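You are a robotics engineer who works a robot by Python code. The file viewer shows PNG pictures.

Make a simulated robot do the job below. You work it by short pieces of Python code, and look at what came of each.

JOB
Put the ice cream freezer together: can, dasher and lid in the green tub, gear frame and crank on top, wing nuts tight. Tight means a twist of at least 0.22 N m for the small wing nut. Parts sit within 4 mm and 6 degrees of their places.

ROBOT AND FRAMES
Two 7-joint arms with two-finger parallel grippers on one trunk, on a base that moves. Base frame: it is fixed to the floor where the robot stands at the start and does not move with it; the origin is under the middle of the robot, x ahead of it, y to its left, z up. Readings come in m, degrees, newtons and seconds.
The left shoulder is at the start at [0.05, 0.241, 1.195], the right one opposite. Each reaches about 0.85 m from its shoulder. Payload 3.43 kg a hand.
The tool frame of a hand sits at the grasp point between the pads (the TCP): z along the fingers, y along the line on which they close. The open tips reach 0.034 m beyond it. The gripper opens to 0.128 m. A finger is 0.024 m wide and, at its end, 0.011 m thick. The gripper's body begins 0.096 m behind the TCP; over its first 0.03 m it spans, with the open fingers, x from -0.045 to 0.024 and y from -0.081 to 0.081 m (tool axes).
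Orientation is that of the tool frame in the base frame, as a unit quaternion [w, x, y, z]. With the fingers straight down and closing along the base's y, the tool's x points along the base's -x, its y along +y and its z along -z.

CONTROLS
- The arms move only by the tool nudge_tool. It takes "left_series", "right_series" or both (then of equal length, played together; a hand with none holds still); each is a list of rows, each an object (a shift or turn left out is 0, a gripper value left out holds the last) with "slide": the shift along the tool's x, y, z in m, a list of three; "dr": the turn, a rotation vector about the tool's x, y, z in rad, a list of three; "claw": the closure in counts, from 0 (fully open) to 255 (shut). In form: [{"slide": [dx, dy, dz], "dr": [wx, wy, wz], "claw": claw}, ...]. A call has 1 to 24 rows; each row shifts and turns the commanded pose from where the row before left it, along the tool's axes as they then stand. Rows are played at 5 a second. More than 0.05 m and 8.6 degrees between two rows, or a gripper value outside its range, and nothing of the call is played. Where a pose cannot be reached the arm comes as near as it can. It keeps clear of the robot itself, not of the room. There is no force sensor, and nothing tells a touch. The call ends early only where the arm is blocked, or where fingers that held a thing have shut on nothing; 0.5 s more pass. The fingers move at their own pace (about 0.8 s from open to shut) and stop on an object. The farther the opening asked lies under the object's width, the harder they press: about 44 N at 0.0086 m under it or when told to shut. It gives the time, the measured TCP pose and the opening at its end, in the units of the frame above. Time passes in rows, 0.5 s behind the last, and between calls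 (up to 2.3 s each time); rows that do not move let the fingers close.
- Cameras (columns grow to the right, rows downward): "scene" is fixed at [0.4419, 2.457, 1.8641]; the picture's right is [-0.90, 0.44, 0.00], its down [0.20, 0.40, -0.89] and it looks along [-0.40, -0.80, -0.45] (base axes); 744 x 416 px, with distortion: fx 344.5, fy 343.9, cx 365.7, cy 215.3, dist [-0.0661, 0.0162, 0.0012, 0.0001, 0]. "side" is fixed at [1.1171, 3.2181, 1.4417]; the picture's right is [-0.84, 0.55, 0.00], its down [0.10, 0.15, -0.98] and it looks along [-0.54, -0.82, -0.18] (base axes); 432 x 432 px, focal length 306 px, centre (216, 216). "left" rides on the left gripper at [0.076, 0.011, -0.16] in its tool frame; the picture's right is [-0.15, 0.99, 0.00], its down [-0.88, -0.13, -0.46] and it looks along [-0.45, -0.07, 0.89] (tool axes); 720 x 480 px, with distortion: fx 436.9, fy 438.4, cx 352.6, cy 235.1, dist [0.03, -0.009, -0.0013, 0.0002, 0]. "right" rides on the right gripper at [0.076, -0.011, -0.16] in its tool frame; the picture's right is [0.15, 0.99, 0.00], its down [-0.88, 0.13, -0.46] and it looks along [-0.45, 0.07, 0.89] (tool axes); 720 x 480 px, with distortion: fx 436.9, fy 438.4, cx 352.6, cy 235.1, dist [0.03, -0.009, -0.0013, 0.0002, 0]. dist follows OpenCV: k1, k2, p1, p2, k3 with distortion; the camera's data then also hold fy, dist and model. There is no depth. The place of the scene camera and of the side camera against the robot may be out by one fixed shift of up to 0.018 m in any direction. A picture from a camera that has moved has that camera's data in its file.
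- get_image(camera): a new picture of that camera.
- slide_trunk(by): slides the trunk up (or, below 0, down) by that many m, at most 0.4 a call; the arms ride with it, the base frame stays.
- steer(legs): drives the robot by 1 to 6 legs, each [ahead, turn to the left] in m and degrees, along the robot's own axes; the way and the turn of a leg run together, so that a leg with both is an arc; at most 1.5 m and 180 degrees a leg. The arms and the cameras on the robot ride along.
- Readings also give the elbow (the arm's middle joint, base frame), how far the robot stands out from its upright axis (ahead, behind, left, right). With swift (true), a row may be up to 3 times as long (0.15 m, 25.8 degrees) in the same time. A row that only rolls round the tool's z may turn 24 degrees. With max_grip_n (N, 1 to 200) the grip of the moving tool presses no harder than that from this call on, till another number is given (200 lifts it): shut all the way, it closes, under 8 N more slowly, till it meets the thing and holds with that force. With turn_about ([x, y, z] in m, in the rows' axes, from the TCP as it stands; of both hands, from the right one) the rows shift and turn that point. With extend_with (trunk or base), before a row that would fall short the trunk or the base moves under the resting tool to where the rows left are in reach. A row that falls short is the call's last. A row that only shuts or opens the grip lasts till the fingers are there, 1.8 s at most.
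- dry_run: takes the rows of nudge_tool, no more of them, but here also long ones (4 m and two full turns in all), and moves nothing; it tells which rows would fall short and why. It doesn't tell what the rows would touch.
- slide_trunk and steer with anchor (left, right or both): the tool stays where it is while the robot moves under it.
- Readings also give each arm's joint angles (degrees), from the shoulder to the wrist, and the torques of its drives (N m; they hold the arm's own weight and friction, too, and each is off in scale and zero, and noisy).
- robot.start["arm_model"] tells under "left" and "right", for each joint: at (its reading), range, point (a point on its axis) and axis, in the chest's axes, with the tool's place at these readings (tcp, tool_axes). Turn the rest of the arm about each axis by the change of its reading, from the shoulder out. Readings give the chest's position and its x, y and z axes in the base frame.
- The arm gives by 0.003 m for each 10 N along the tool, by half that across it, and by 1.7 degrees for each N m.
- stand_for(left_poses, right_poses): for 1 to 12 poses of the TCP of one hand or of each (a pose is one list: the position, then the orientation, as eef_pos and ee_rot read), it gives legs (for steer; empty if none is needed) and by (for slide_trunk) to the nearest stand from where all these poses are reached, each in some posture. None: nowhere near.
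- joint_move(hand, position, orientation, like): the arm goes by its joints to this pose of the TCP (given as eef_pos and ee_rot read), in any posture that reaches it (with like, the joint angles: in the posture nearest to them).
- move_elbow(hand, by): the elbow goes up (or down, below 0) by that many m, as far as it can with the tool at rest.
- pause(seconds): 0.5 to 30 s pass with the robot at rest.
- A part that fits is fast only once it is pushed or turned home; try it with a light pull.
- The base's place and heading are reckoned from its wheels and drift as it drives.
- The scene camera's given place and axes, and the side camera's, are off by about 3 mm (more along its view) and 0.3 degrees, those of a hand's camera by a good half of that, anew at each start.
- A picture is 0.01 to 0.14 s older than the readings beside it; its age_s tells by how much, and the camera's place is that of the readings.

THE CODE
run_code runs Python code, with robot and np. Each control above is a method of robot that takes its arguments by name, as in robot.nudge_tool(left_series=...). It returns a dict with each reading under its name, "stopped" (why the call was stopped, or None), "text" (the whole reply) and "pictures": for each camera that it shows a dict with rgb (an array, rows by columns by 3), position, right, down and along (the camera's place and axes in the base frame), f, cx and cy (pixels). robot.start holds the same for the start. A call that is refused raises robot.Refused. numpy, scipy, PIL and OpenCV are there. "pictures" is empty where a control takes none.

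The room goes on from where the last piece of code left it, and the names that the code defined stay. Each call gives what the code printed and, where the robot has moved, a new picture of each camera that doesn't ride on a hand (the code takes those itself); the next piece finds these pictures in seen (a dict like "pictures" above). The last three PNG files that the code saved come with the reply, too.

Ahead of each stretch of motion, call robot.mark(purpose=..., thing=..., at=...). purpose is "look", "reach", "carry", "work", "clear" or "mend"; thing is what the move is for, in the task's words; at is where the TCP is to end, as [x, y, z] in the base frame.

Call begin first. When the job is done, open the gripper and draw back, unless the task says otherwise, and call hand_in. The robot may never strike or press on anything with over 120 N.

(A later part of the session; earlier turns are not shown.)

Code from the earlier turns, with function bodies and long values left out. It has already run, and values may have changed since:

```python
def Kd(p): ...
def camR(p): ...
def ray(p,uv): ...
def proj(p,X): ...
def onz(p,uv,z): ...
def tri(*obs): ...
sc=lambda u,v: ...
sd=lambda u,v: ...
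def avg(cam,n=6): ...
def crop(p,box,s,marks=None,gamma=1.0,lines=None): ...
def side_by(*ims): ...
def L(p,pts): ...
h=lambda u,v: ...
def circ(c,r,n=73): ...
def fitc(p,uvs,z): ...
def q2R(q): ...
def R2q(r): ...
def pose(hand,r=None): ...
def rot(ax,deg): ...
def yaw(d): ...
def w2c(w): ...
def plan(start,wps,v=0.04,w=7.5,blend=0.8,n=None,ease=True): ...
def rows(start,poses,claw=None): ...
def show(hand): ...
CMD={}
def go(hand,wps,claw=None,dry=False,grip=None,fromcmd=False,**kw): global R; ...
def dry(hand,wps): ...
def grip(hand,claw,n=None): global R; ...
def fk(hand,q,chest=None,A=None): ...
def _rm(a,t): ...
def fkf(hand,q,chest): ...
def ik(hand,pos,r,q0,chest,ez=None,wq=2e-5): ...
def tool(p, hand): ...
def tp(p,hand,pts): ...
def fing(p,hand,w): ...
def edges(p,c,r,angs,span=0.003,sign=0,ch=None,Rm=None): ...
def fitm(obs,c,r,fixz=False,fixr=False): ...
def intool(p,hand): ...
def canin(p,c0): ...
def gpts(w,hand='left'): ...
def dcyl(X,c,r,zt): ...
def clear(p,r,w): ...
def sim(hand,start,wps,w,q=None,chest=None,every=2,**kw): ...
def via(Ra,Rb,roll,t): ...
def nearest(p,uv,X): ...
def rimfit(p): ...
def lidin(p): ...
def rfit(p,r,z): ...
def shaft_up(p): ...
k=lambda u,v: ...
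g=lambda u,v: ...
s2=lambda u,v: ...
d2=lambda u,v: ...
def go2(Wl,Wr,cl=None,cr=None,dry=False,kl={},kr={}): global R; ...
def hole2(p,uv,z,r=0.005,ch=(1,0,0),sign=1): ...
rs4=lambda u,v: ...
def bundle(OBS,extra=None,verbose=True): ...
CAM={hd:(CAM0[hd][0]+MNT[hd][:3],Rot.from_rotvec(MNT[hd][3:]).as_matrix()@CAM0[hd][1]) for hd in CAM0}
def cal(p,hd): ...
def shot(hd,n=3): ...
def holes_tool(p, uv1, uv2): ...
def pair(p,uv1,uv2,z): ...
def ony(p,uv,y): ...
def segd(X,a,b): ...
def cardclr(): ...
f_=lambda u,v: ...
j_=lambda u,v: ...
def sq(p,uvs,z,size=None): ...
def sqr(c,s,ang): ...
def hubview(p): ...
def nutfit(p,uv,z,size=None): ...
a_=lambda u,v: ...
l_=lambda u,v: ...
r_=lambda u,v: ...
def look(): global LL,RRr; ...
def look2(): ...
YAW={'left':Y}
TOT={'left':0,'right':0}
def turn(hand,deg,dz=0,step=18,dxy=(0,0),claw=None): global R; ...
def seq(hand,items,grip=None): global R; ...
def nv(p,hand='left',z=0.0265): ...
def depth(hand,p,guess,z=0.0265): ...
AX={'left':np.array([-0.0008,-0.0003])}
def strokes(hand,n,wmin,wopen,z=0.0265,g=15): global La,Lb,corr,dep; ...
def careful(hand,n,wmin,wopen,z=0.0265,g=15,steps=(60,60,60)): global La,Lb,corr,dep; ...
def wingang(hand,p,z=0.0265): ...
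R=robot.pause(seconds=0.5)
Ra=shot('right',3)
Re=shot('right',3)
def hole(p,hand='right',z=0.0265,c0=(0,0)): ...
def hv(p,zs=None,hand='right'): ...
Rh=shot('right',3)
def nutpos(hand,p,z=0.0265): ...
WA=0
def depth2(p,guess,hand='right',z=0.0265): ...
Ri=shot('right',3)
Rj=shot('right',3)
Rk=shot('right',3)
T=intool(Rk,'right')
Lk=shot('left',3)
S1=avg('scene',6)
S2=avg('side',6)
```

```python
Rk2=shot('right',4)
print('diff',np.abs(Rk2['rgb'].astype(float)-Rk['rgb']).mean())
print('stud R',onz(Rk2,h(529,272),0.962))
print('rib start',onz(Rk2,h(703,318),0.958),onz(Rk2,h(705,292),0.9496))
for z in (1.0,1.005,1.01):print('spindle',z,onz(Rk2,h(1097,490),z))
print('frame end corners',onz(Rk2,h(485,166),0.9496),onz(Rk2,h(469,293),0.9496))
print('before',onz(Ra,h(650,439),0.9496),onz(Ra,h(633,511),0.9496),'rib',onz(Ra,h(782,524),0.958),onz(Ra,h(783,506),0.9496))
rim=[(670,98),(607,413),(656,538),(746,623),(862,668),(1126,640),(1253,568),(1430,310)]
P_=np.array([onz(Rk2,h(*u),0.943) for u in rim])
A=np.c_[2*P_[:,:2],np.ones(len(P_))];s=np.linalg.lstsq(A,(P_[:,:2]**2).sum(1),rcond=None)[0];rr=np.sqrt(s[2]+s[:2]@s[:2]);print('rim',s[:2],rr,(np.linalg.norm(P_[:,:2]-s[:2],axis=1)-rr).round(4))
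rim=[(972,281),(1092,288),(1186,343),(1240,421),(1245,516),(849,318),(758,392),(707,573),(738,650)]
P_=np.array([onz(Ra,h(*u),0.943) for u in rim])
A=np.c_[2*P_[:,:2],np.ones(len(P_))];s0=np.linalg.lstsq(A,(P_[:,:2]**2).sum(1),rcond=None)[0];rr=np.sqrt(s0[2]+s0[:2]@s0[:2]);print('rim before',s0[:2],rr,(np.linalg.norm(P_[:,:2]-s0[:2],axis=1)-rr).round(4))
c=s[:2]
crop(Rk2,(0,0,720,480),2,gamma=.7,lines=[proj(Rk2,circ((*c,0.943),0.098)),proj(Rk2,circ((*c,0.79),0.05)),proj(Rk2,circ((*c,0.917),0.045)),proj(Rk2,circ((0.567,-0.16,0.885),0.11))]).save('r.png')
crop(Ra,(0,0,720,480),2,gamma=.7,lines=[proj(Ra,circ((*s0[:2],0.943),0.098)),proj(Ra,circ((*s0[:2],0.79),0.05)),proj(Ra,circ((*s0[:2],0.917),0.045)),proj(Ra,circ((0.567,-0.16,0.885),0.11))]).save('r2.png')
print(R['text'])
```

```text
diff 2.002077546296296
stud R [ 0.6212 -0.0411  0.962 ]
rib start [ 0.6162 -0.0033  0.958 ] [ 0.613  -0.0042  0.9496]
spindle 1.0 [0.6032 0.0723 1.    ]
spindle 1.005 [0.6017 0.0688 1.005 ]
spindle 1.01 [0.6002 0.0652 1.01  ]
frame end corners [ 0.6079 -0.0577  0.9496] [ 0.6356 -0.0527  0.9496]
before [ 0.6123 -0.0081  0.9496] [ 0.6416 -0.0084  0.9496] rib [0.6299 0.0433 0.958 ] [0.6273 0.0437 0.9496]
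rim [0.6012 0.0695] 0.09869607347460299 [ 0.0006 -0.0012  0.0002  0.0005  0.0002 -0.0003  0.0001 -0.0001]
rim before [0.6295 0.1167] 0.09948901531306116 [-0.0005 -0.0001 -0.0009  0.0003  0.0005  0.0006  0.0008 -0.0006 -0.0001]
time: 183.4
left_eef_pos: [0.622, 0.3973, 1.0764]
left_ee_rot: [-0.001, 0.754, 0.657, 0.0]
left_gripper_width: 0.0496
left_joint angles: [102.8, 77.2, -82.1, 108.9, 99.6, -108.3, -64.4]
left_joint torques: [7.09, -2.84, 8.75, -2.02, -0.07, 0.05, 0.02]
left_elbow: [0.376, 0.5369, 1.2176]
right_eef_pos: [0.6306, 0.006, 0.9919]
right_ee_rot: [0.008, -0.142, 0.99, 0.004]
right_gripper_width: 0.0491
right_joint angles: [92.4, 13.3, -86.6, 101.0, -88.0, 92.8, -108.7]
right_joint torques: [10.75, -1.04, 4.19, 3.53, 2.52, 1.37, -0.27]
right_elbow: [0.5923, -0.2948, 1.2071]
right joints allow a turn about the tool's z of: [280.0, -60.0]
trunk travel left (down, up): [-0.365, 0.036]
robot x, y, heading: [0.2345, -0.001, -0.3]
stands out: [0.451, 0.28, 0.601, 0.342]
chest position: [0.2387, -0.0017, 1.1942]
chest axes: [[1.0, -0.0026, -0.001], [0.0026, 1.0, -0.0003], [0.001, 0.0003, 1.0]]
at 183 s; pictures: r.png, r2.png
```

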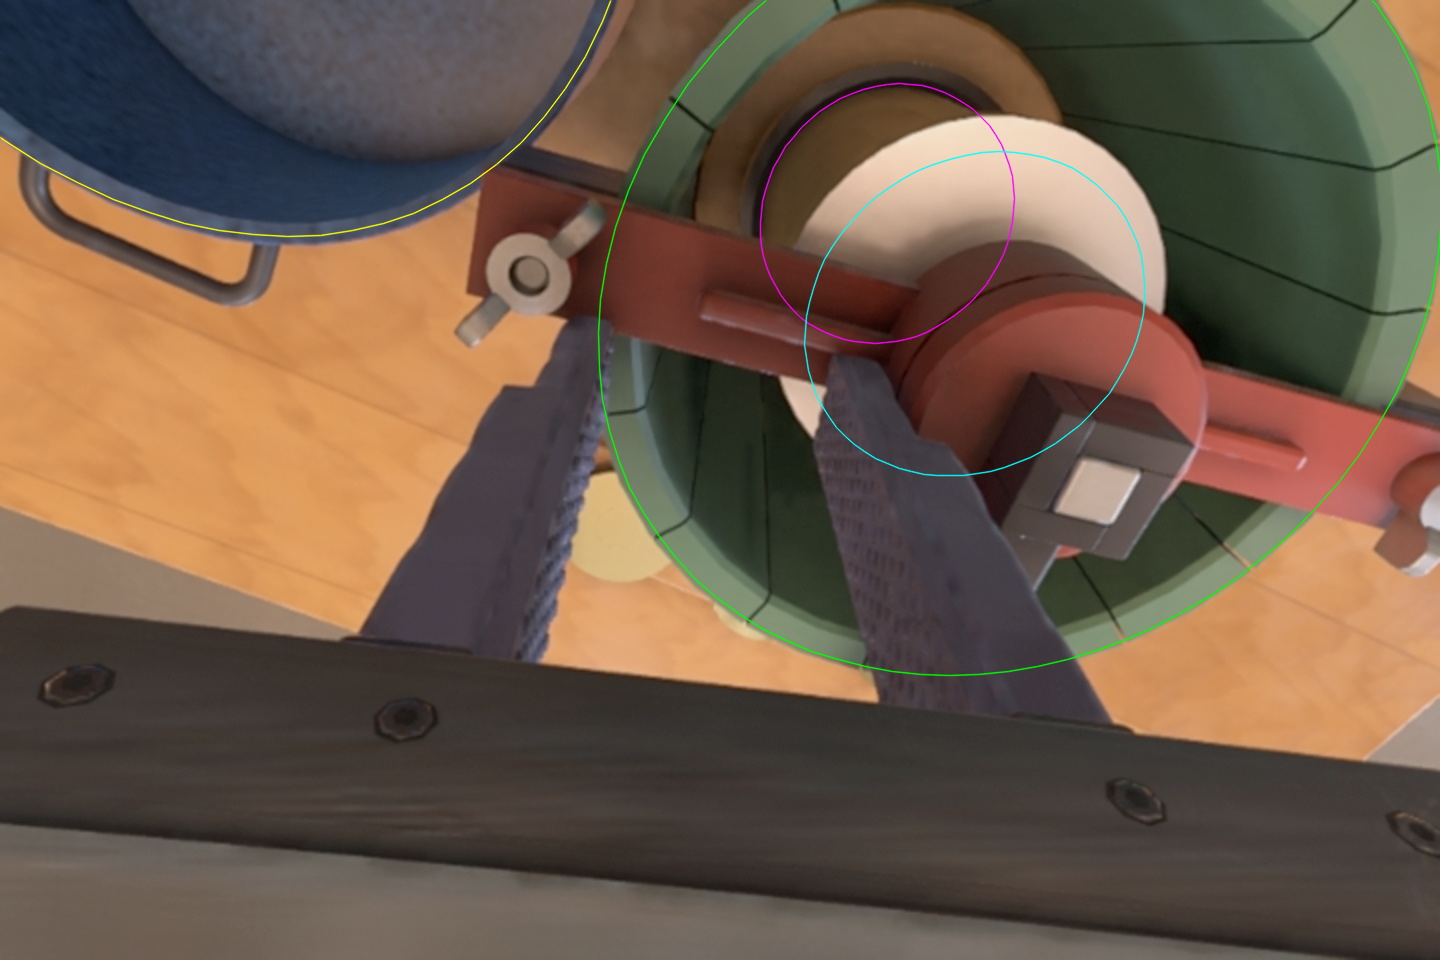

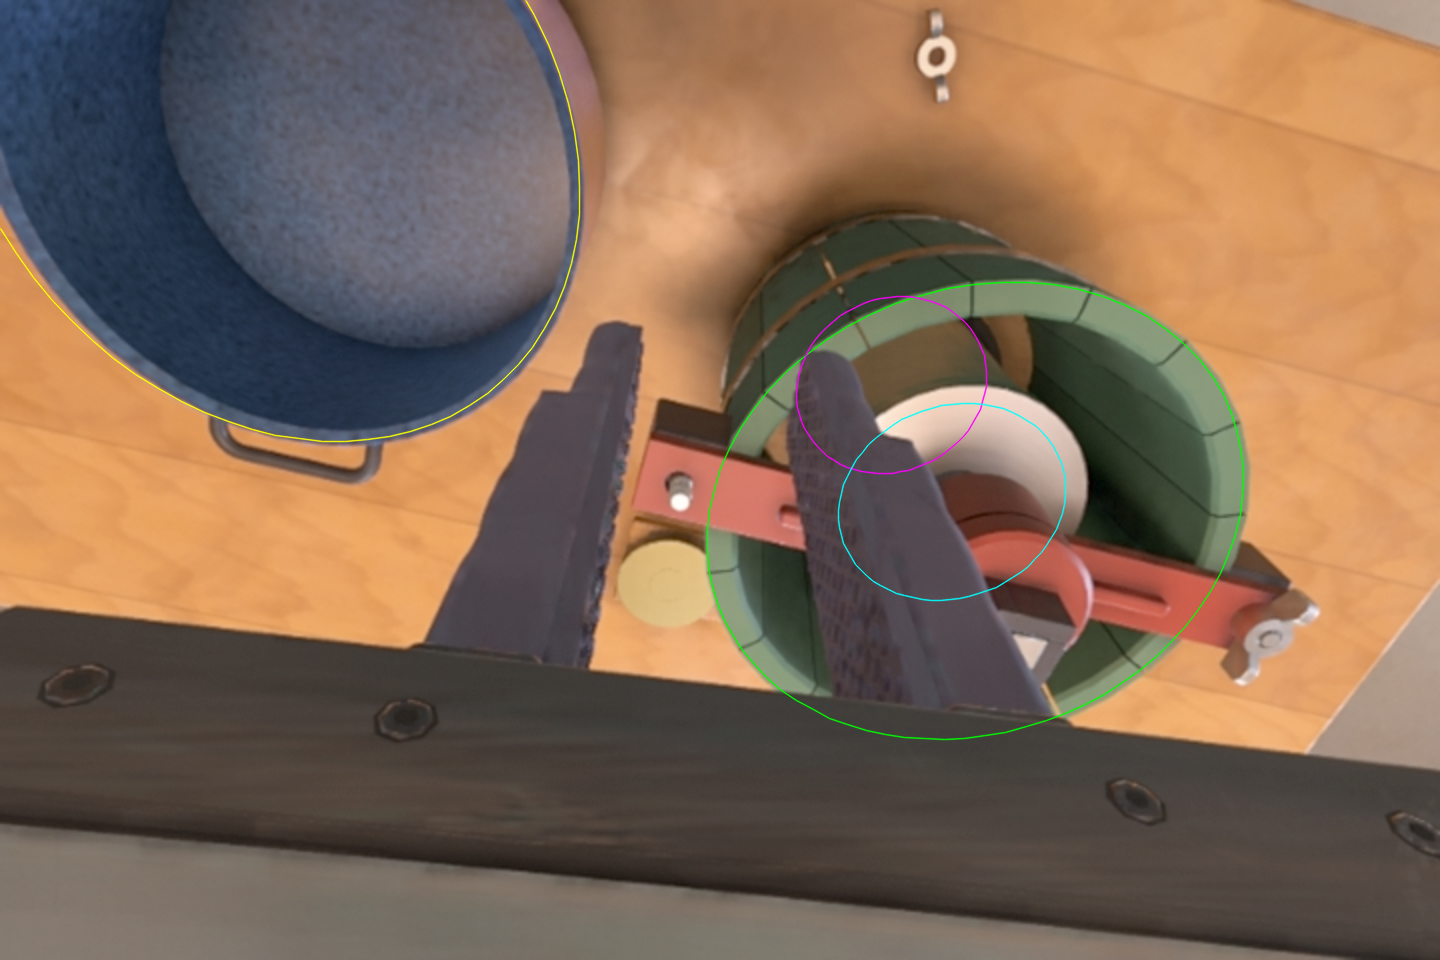

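```python
T=intool(Re,'right')
def atx(uv,x):
    o,v=ray(T,uv);return o+v*(x-o[0])/v[0]
cv_=lambda u,v:(250+u/5-.5,100+v/5-.5)
print('far wing outer top',atx(cv_(527,693),-0.0188),'near wing outer bottom',atx(cv_(578,245),0.0202),'near top',atx(cv_(572,283),0.0202))
w1,w2=onz(Rk2,h(466,340),0.972),onz(Rk2,h(594,212),0.972);print('wing az',np.degrees(np.arctan2(*(w1-w2)[1::-1]))%180,np.linalg.norm(w1-w2))
# tub floor + ring circle, lid circle
for p,nm,c0 in ((Rk2,'now',(0.6012,0.0695)),):
    for z,r,angs,sg in ((0.78,0.072,range(150,265,5),-1),(0.917,0.052,list(range(125,255,5)),-1)):
        c=np.array([*c0,z,r])
        for sp in (0.006,0.003):
            e=edges(p,c[:3],c[3],angs,span=sp,sign=sg,ch=(1,0,0));c,s=fitm([(p,e)],c[:3],c[3],fixz=True)
        print(nm,c,s)
for p,nm,angs in ((Ra,'pot before',range(-30,110,5)),(Rj,'pot before2',range(40,140,5)),(Rk2,'pot now',range(5,115,5))):
    c=np.array([0.567,-0.16,0.885,0.11])
    for sp in (0.005,0.003):
        e=edges(p,c[:3],0.11,angs,span=sp,sign=1,ch=(1,0,0));c,s=fitm([(p,e)],c[:3],0.11,fixz=True,fixr=True)
    print(nm,c,s)
side_by(crop(Ra,(530,260,670,350),7,gamma=.8)).save('r.png')
crop(Rk2,(215,70,475,230),5.5,gamma=.7).save('r2.png')
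crop(Rk2,(580,180,720,300),7,gamma=.7).save('r3.png')
```

```text
far wing outer top [-0.0188  0.0014  0.0238] near wing outer bottom [0.0202 0.0003 0.0352] near top [ 0.0202 -0.0005  0.0235]
wing az 157.31605251976367 0.037912319177981504
now [0.5975 0.07   0.78   0.0718] 0.00029
now [0.6007 0.0674 0.917  0.0516] 7e-05
pot before [ 0.5682 -0.1574  0.885   0.11  ] 0.00043
pot before2 [ 0.5741 -0.1603  0.885   0.11  ] 0.00039
pot now [ 0.5687 -0.1577  0.885   0.11  ] 0.00057
at 183 s; pictures: r.png, r2.png, r3.png
```

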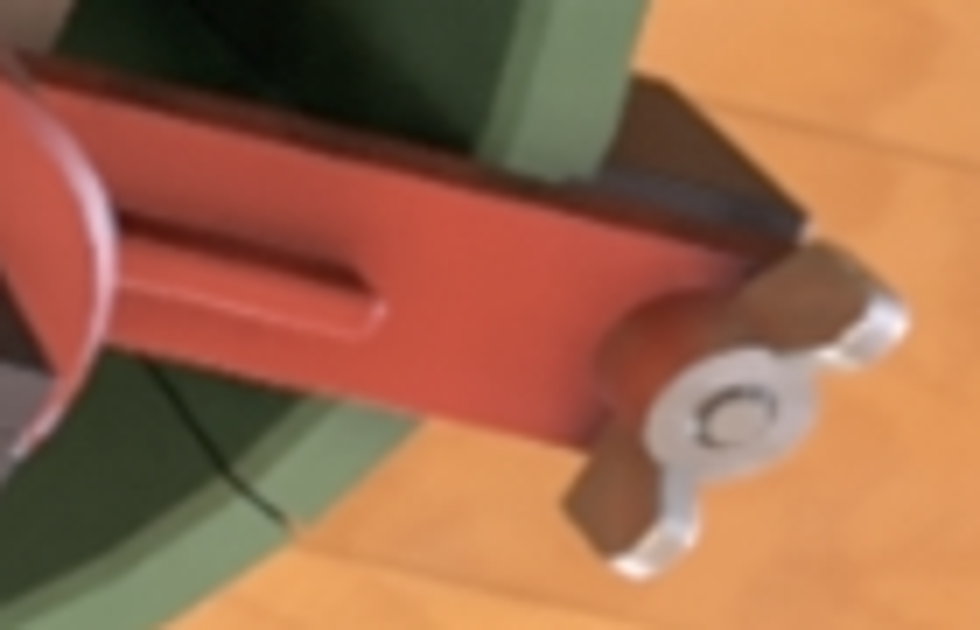

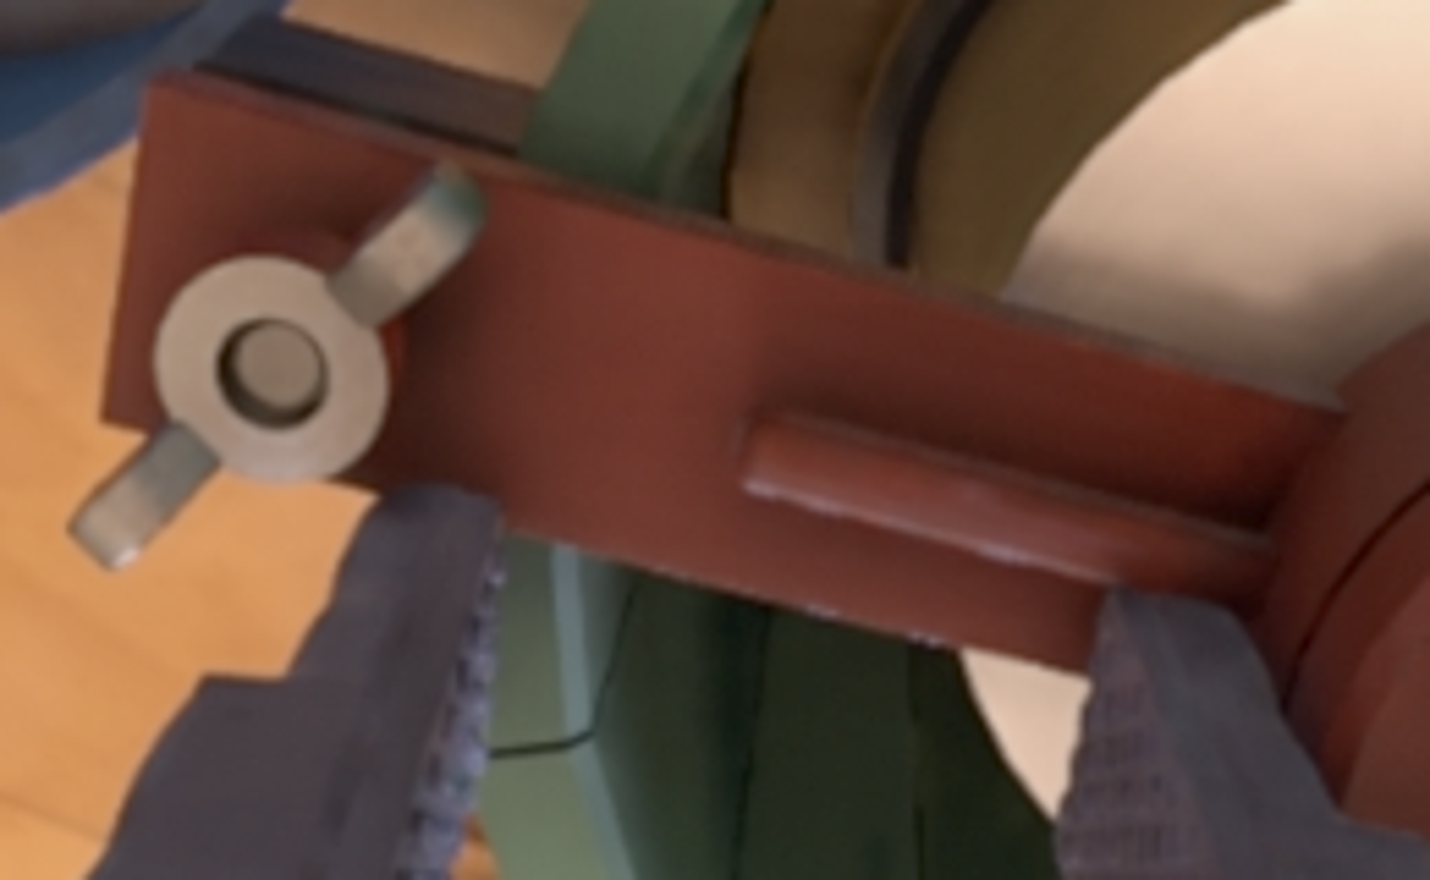

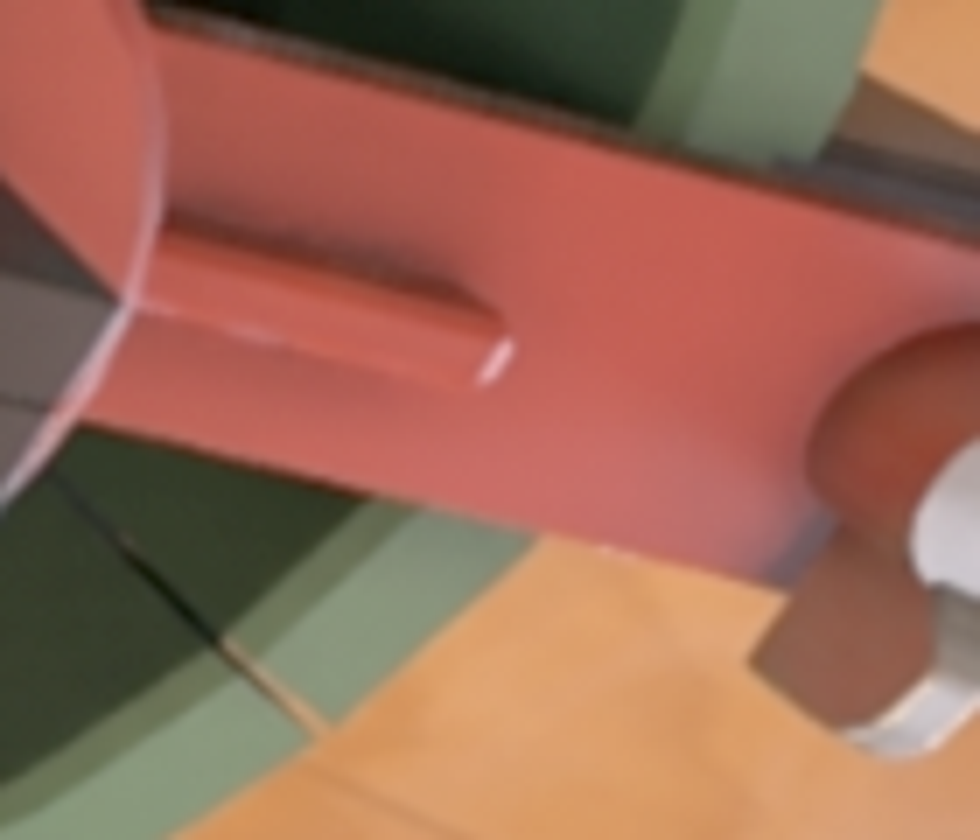

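```python
def wrench(hand,tau0,tau=None):
    q=R[hand+'_joint angles'];tcp,Rt,pts,axs=fk(hand,q)
    tip=tcp+Rt.apply([0,0,0.03])
    J=np.array([np.r_[np.cross(a,tip-p),a] for p,a in zip(pts,axs)])
    dt=np.array(R[hand+'_joint torques'] if tau is None else tau)-tau0
    W=1/np.array([.3,.3,.15,.15,.05,.05,.03])
    w=np.linalg.lstsq(J*W[:,None],-dt*W,rcond=None)[0]
    f3=np.linalg.lstsq((J*W[:,None])[:6,:3],-(dt*W)[:6],rcond=None)[0]
    return w.round(2),f3.round(1)
T0=np.array([13.6,0.1,6.5,0.1,0.02,0.04,0.05])
taus=np.array([robot.get_image(camera='right')['right_joint torques'] for i in range(3)]);print(taus)
print(wrench('right',T0,taus.mean(0)))
c=(0.6012,0.0695)
ln=lambda p:[proj(p,circ((*c,0.943),0.099)),proj(p,circ((*c,0.758),0.085))]
side_by(crop(S1,(160,180,230,245),11,gamma=.7,lines=ln(S1)),crop(S2,(62,190,108,240),14.3,gamma=.7,lines=ln(S2))).save('s.png')
c=(0.6295,0.1167);P0=robot.start['pictures']
side_by(crop(P0['scene'],(160,180,230,245),11,gamma=.7,lines=ln(P0['scene'])),crop(P0['side'],(62,190,108,240),14.3,gamma=.7,lines=ln(P0['side']))).save('s0.png')
```

```text
Traceback (most recent call last):
  File "code102", line 11, in <module>
    taus=np.array([robot.get_image(camera='right')['right_joint torques'] for i in range(3)]);print(taus)
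                   ~~~~~~~~~~~~~~~~~~~~~~~~~~~~~~~^^^^^^^^^^^^^^^^^^^^^^^
KeyError: 'right_joint torques'
at 183 s; pictures: none, as the robot has not moved
```

```python
print(wrench('right',T0))
c=(0.6012,0.0695)
ln=lambda p:[proj(p,circ((*c,0.943),0.099)),proj(p,circ((*c,0.758),0.085))]
side_by(crop(S1,(160,180,230,245),11,gamma=.7,lines=ln(S1)),crop(S2,(62,190,108,240),14.3,gamma=.7,lines=ln(S2))).save('s.png')
c=(0.6295,0.1167);P0=seen
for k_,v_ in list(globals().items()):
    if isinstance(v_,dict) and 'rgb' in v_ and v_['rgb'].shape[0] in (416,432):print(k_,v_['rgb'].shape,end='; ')
P0=robot.start['pictures']
side_by(crop(P0['scene'],(160,180,230,245),11,gamma=.7,lines=ln(P0['scene'])),crop(P0['side'],(62,190,108,240),14.3,gamma=.7,lines=ln(P0['side']))).save('s0.png')
```

```text
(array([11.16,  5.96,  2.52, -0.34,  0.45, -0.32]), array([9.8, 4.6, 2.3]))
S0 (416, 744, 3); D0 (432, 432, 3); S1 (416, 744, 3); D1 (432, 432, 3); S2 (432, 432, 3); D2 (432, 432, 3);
at 183 s; pictures: s.png, s0.png
```

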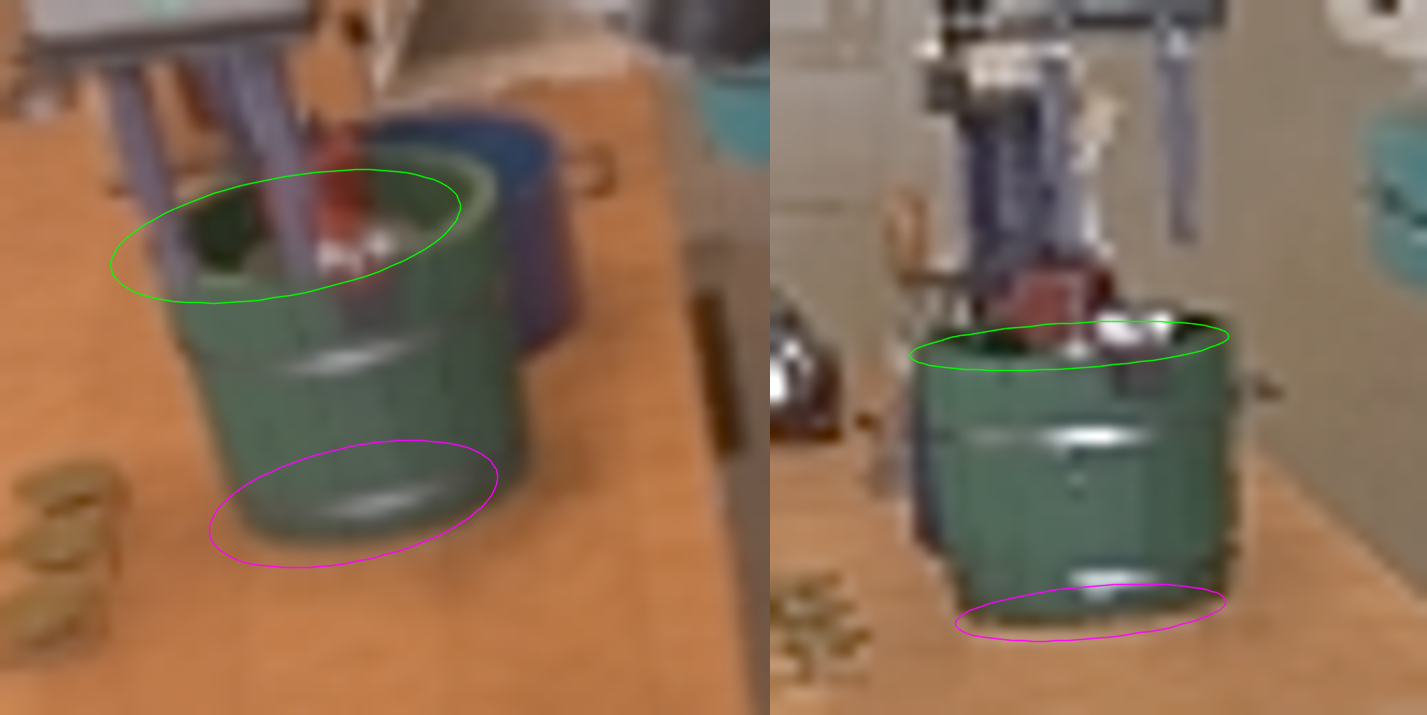

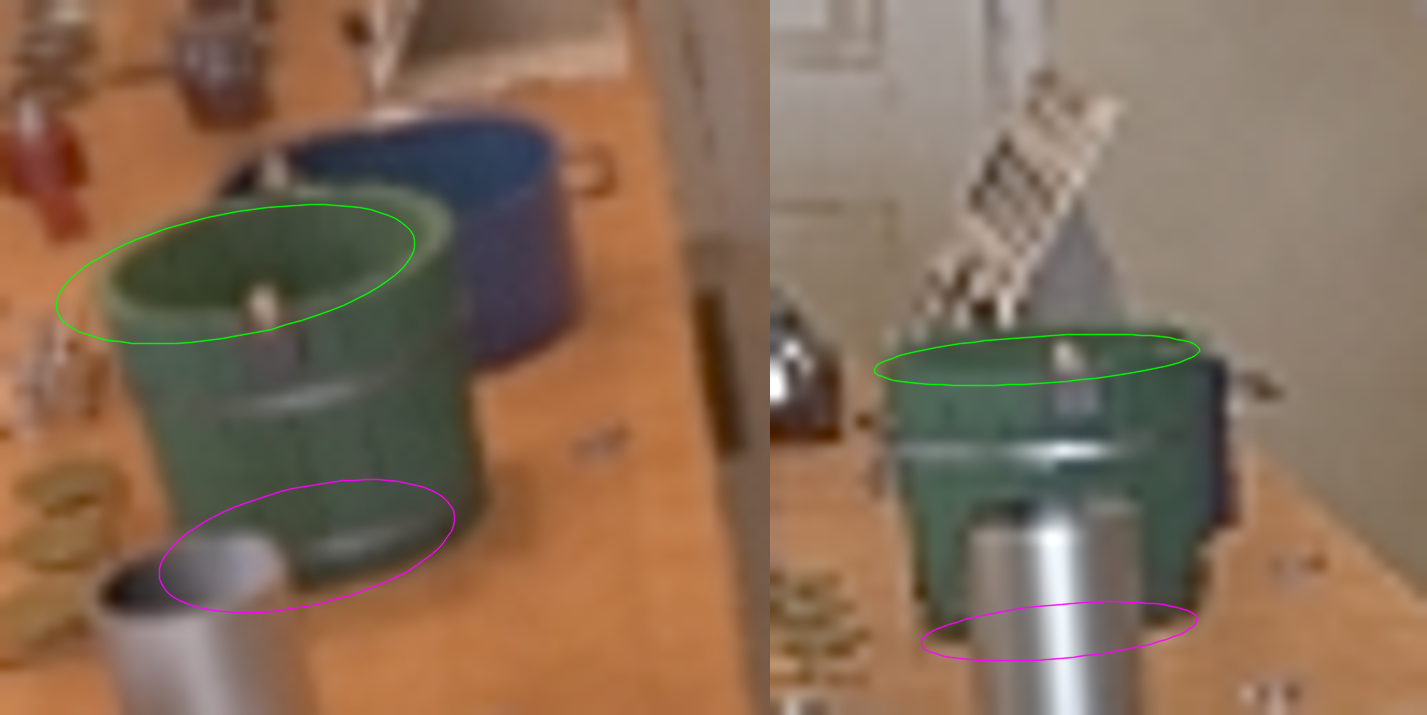

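```python
robot.mark(purpose='mend',thing='right wing nut',at=[0.621,-0.041,1.008])
wps=[((0.633,0.0055,0.993),yaw(16)),((0.634,0.002,1.016),yaw(17)),((0.623,-0.035,1.018),yaw(58)),((0.621,-0.041,1.010),yaw(67))]
go('right',wps,fromcmd=True,v=0.014,claw={5:w2c(0.052)},dry=True)
go('right',wps,fromcmd=True,v=0.014,claw={5:w2c(0.052)});YAW['right']=67
Rl=shot('right',3);print(tool(Rl,'right')[0],wrench('right',T0))
crop(Rl,(0,0,720,480),2,gamma=.8).save('r2.png')
zz=tool(Rl,'right')[0][2]-0.9645
T=intool(Rl,'right');crop(Rl,(270,100,450,250),6,gamma=.8,lines=[proj(T,circ((*AX['right'],zz),0.0086)),proj(T,[(-0.001,-0.0195,zz-0.003),(-0.001,0.0195,zz-0.003)])]).save('r.png')
```

```text
11 rows every row is in reach
right t 186.1 pos [ 0.6197 -0.0414  1.0105] rv(from down) [ 0.12  0.   67.  ] w 0.0519 stop None
   q [92.0, 21.5, -82.8, 107.7, -85.7, 96.7, -160.6] tau [12.93, -0.16, 6.3, -0.35, -0.05, -0.02, 0.09] elb [0.5815, -0.3409, 1.2076] chest [0.2385, -0.0004, 1.195]
   err mm [-1.3 -0.4  0.5] deg [ 0.1   0.06 -0.  ] []
[ 0.6213 -0.0421  1.0074] (array([-1.68, -1.78,  0.88,  0.41, -0.38,  0.04]), array([-0.4, -0.3,  1.2]))
at 186 s; pictures: scene, side, r2.png, r.png
```

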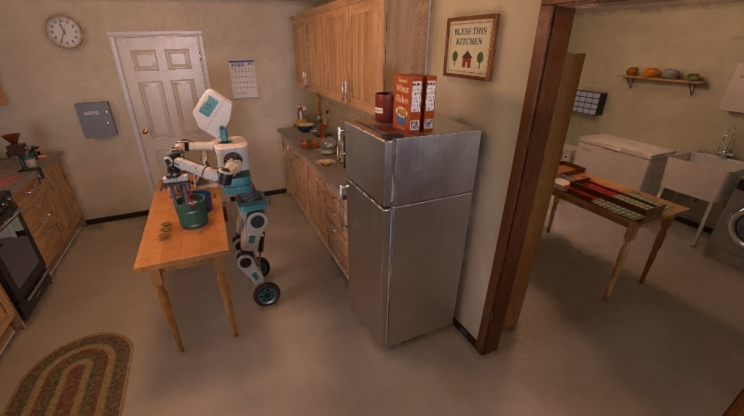

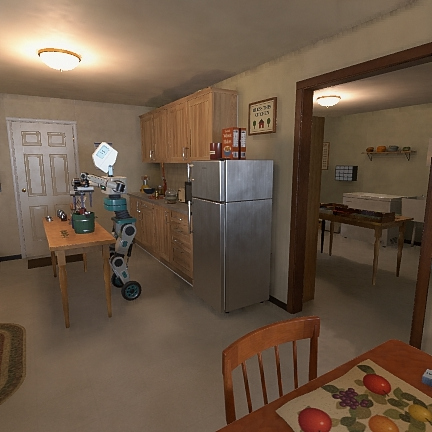

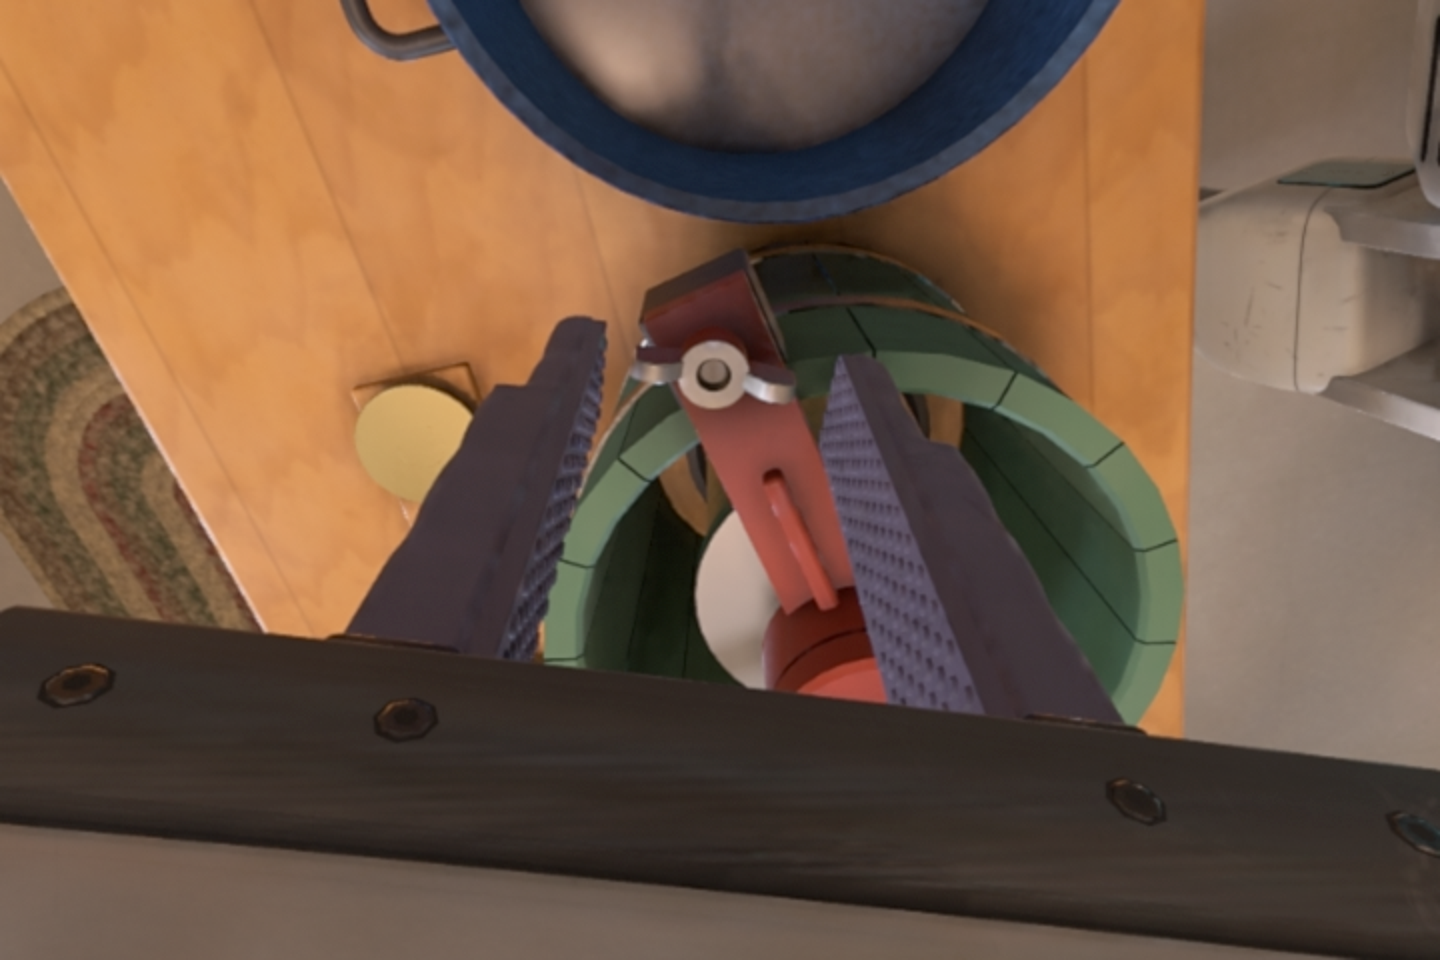

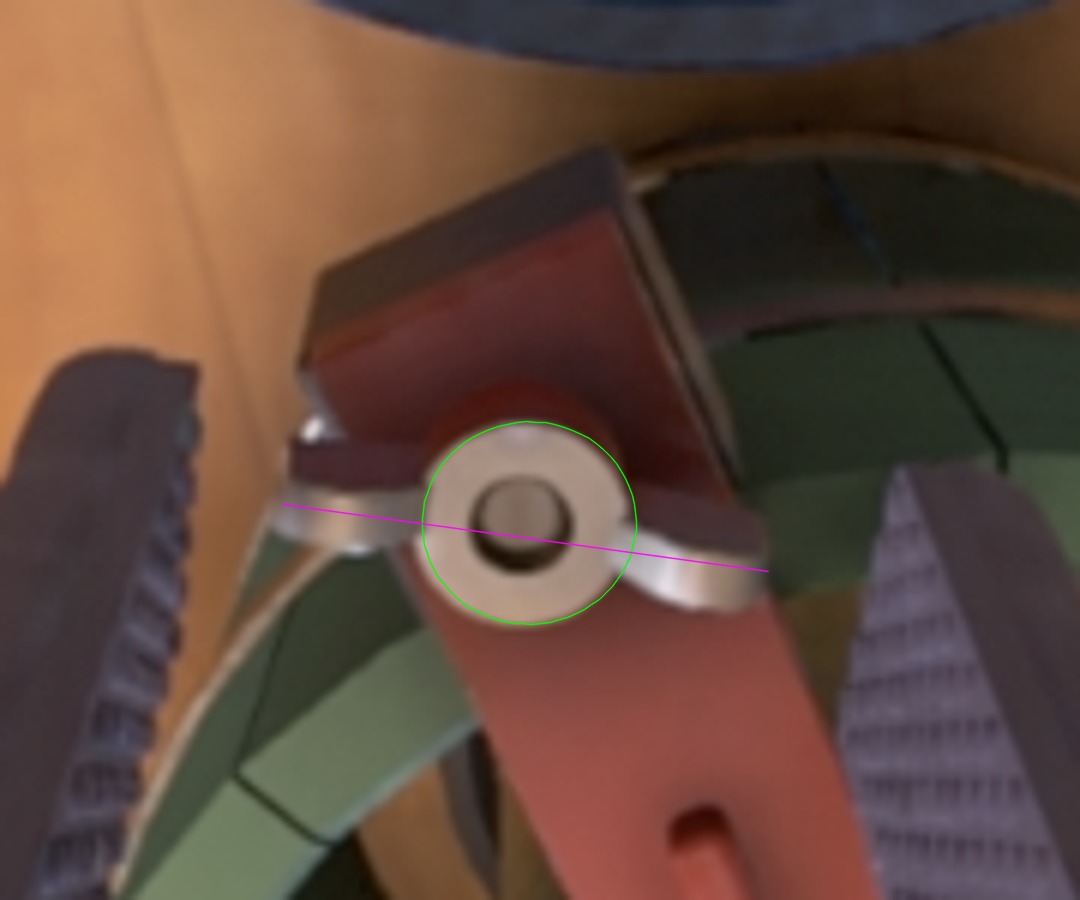

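```python
robot.mark(purpose='work',thing='right wing nut',at=[0.621,-0.041,0.990])
def hole(p,hand='right',z=0.0265,c0=None):
    T=intool(p,hand);c=np.array([*(AX[hand] if c0 is None else c0),z])
    for sp in (0.0022,0.0012):
        e=edges(T,c[:3],0.0086,[a for a in range(0,360,6) if 22<a%90<68 or (WA==90 and abs((a+90)%180-90)<30)],span=sp,sign=-1,ch=(0,1,1));c,s=fitm([(T,e)],c[:3],0.0086,fixz=True,fixr=True)
    for sp in (0.0009,0.0006):
        e=edges(T,c[:3],0.0042,range(50,311,10),span=sp,sign=1,ch=(0,1,1));c,s=fitm([(T,e)],c[:3],0.00425,fixz=True,fixr=True)
    return c,s
WA=0;print(hole(Rj),depth2(Rj,-0.0025));WA=90
go('right',[((0.621,-0.0412,0.9925),yaw(66))],fromcmd=True,n=3);YAW['right']=66
Rm=shot('right',2);c=hole(Rm)[0];print(hole(Rm),depth2(Rm,-0.0025),tool(Rm,'right')[0])
e=c[:2]-AX['right']
if np.abs(e).max()<0.0015:
    seq('right',[('turn',0,CMD['right'][1].apply([*(0.5*e),0]),20),('claw',255),('turn',270,(0,0,-0.00085),23)],grip=15)
    Rn=shot('right',2);print(hole(Rn),depth2(Rn,-0.0015),wrench('right',T0))
    side_by(nv(Rm,'right'),nv(Rn,'right')).save('r.png');crop(Rn,(0,0,720,480),2,gamma=.8).save('r2.png')
else: nv(Rm,'right').save('r.png')
```

```text
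(array([0.0004, 0.0003, 0.0265, 0.0043]), np.float64(5e-05)) (np.float64(-0.0023156300028930516), np.float64(0.003031128289727628))
right t 187.0 pos [ 0.6201 -0.0421  0.993 ] rv(from down) [ 0.24 -0.12 66.08] w 0.0519 stop None
   q [90.4, 21.7, -84.2, 108.2, -87.7, 95.4, -159.6] tau [12.98, 0.74, 6.41, 0.42, -0.01, -0.02, 0.04] elb [0.5828, -0.3395, 1.197] chest [0.2385, -0.0004, 1.195]
   err mm [-0.9 -0.9  0.5] deg [0.25 0.03 0.08] []
(array([-0.0018, -0.0002,  0.0265,  0.0043]), np.float64(5e-05)) (np.float64(-0.002314371666524154), np.float64(0.003011997651270679)) [ 0.6199 -0.0419  0.9911]
right t 191.4 tot 594 z 0.9908 err [-1.1 -1.2 -0.9] rot [ 0.25  0.06 -0.24] w 0.039 q7 110.2 tau [13.28, 0.03, 5.77, -0.21, 0.32, 0.2, 0.06] None
(array([-0.0011,  0.0002,  0.0265,  0.0043]), np.float64(5e-05)) (np.float64(-0.0017294208021842498), np.float64(0.0030625620800548404)) (array([-1.33, -0.89,  1.07,  0.39, -0.66,  0.01]), array([0.9, 0.6, 1.2]))
at 191 s; pictures: scene, side, r.png, r2.png
```

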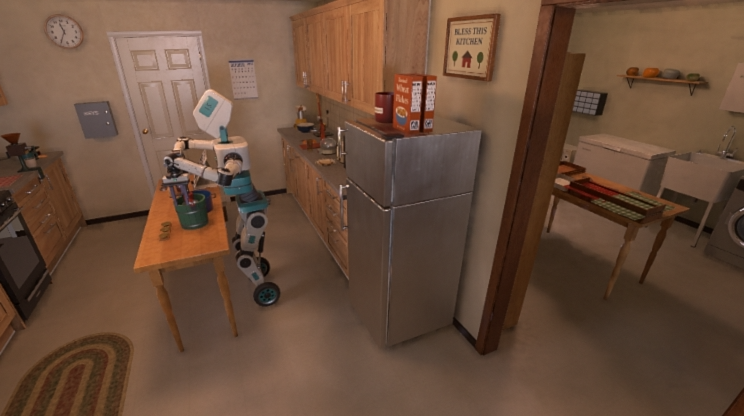

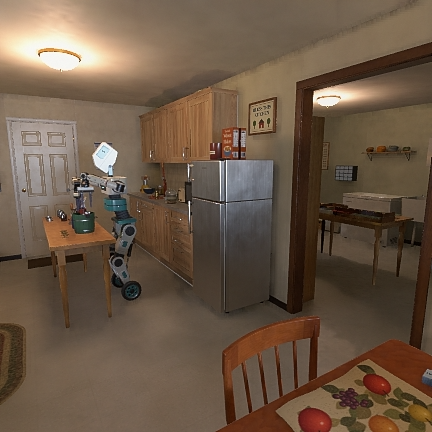

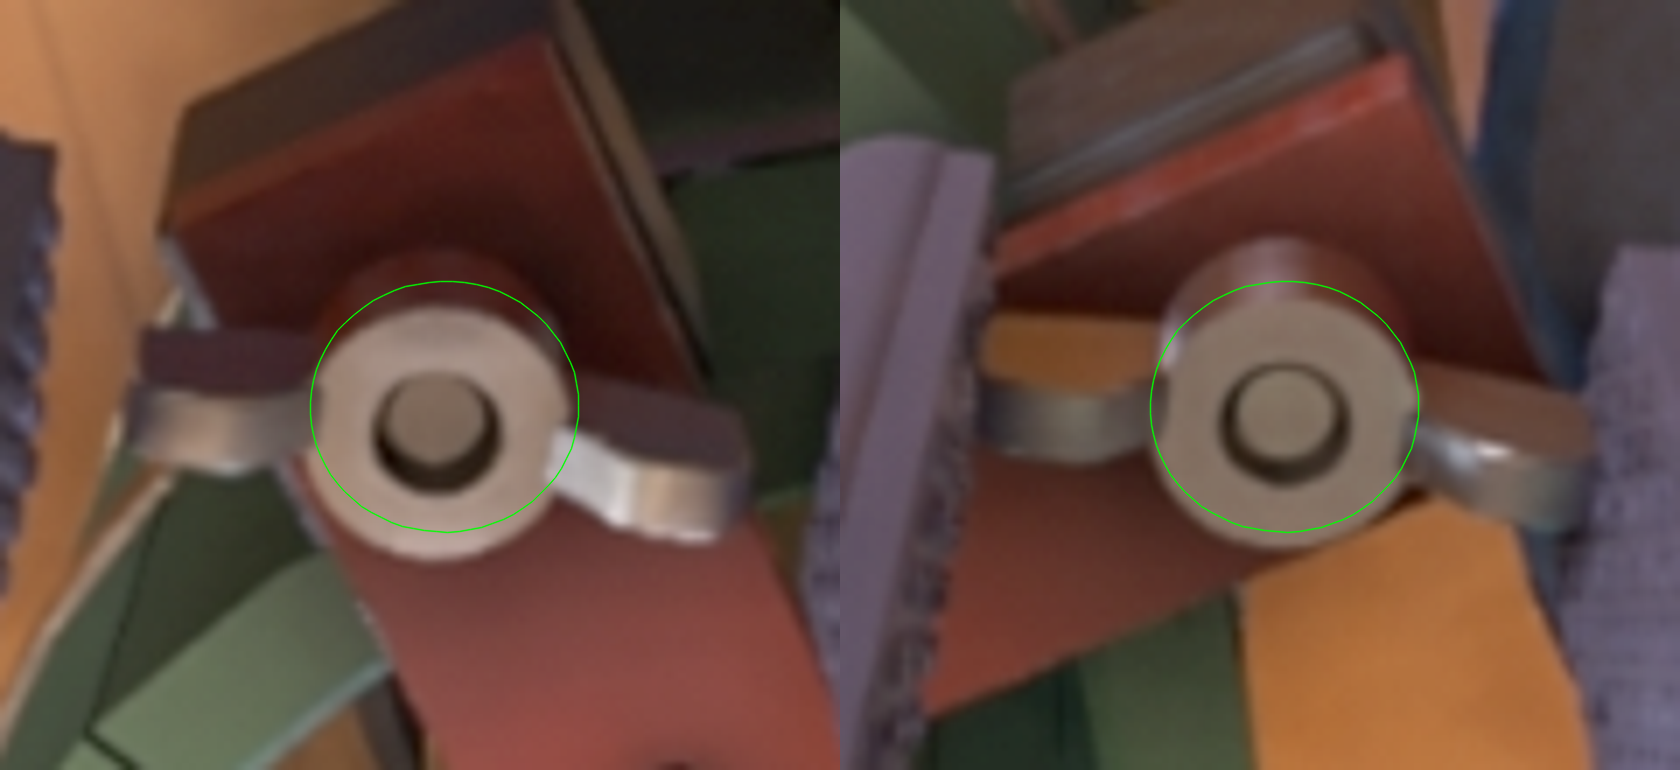

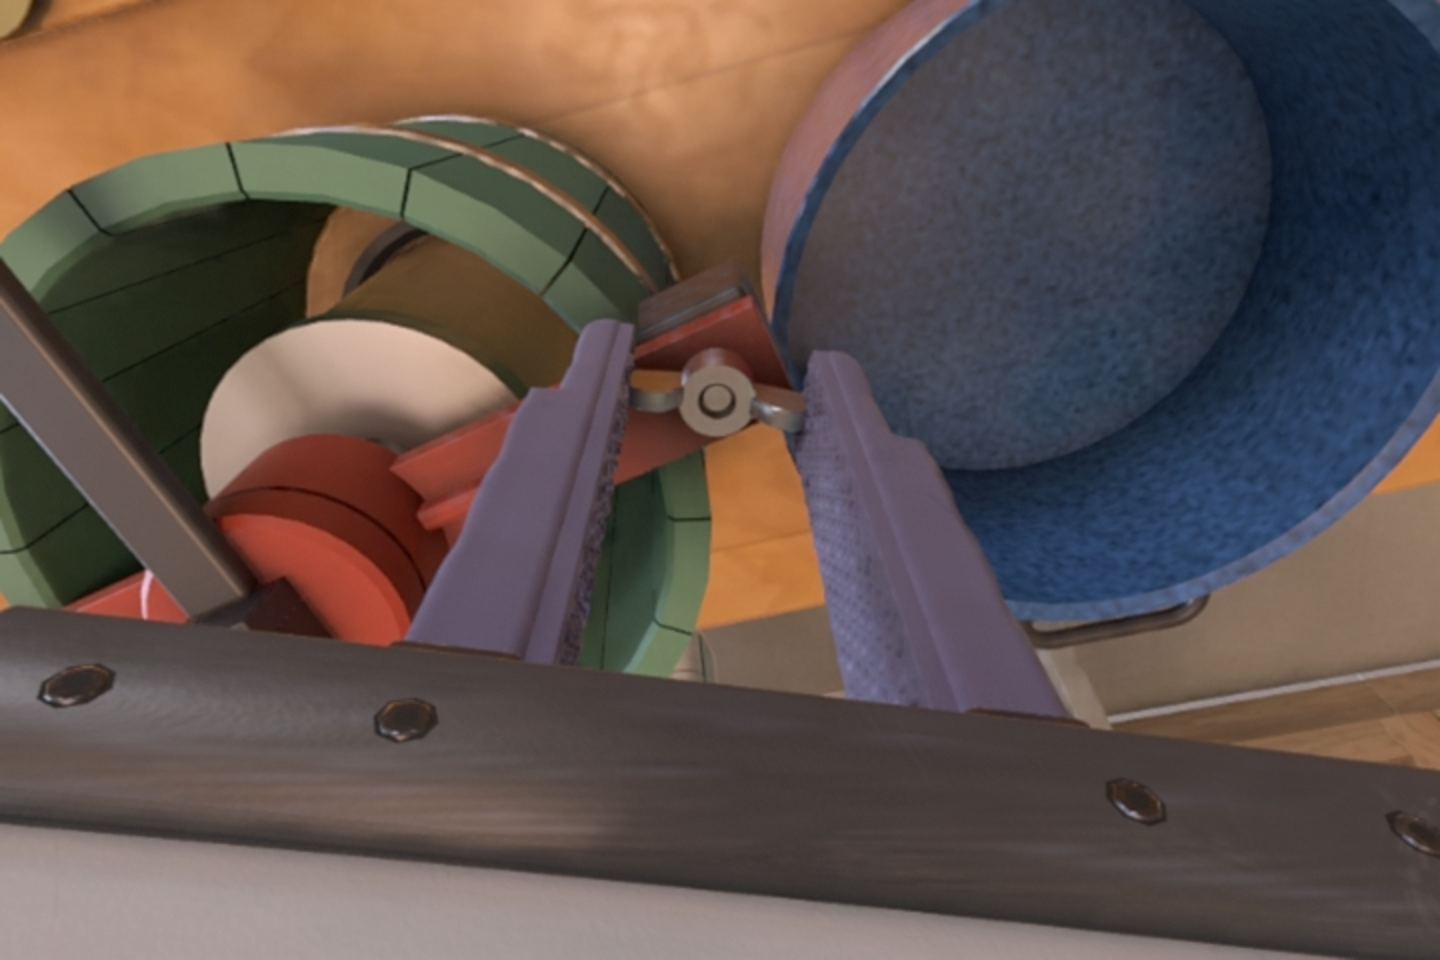

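```python
TOT['right']=550
def back(deg,w=0.051,up=0.007):
    seq('right',[('claw',w2c(w)),('turn',-3,(0,0,up),8),('turn',-(deg-10),(0,0,0),23),('turn',-7,(0,0,-up),8)])
back(270);WA=0
Ro=shot('right',2);print(hole(Ro),depth2(Ro,-0.0016),wrench('right',T0)[1])
nv(Ro,'right').save('r.png');crop(Ro,(0,0,720,480),2,gamma=.8).save('r2.png')
```

```text
right t 195.5 tot 550 z 0.9909 err [-1.4 -1.2 -0.8] rot [ 0.12 -0.19  0.17] w 0.0513 q7 -159.4 tau [12.82, -0.04, 6.29, 0.22, -0.05, -0.02, 0.08] None
(array([-0.0013,  0.0001,  0.0265,  0.0043]), np.float64(4e-05)) (np.float64(-0.0017837894388011127), np.float64(0.0030583075009961384)) [-0.2 -0.3  1.3]
at 195 s; pictures: scene, side, r.png, r2.png
```

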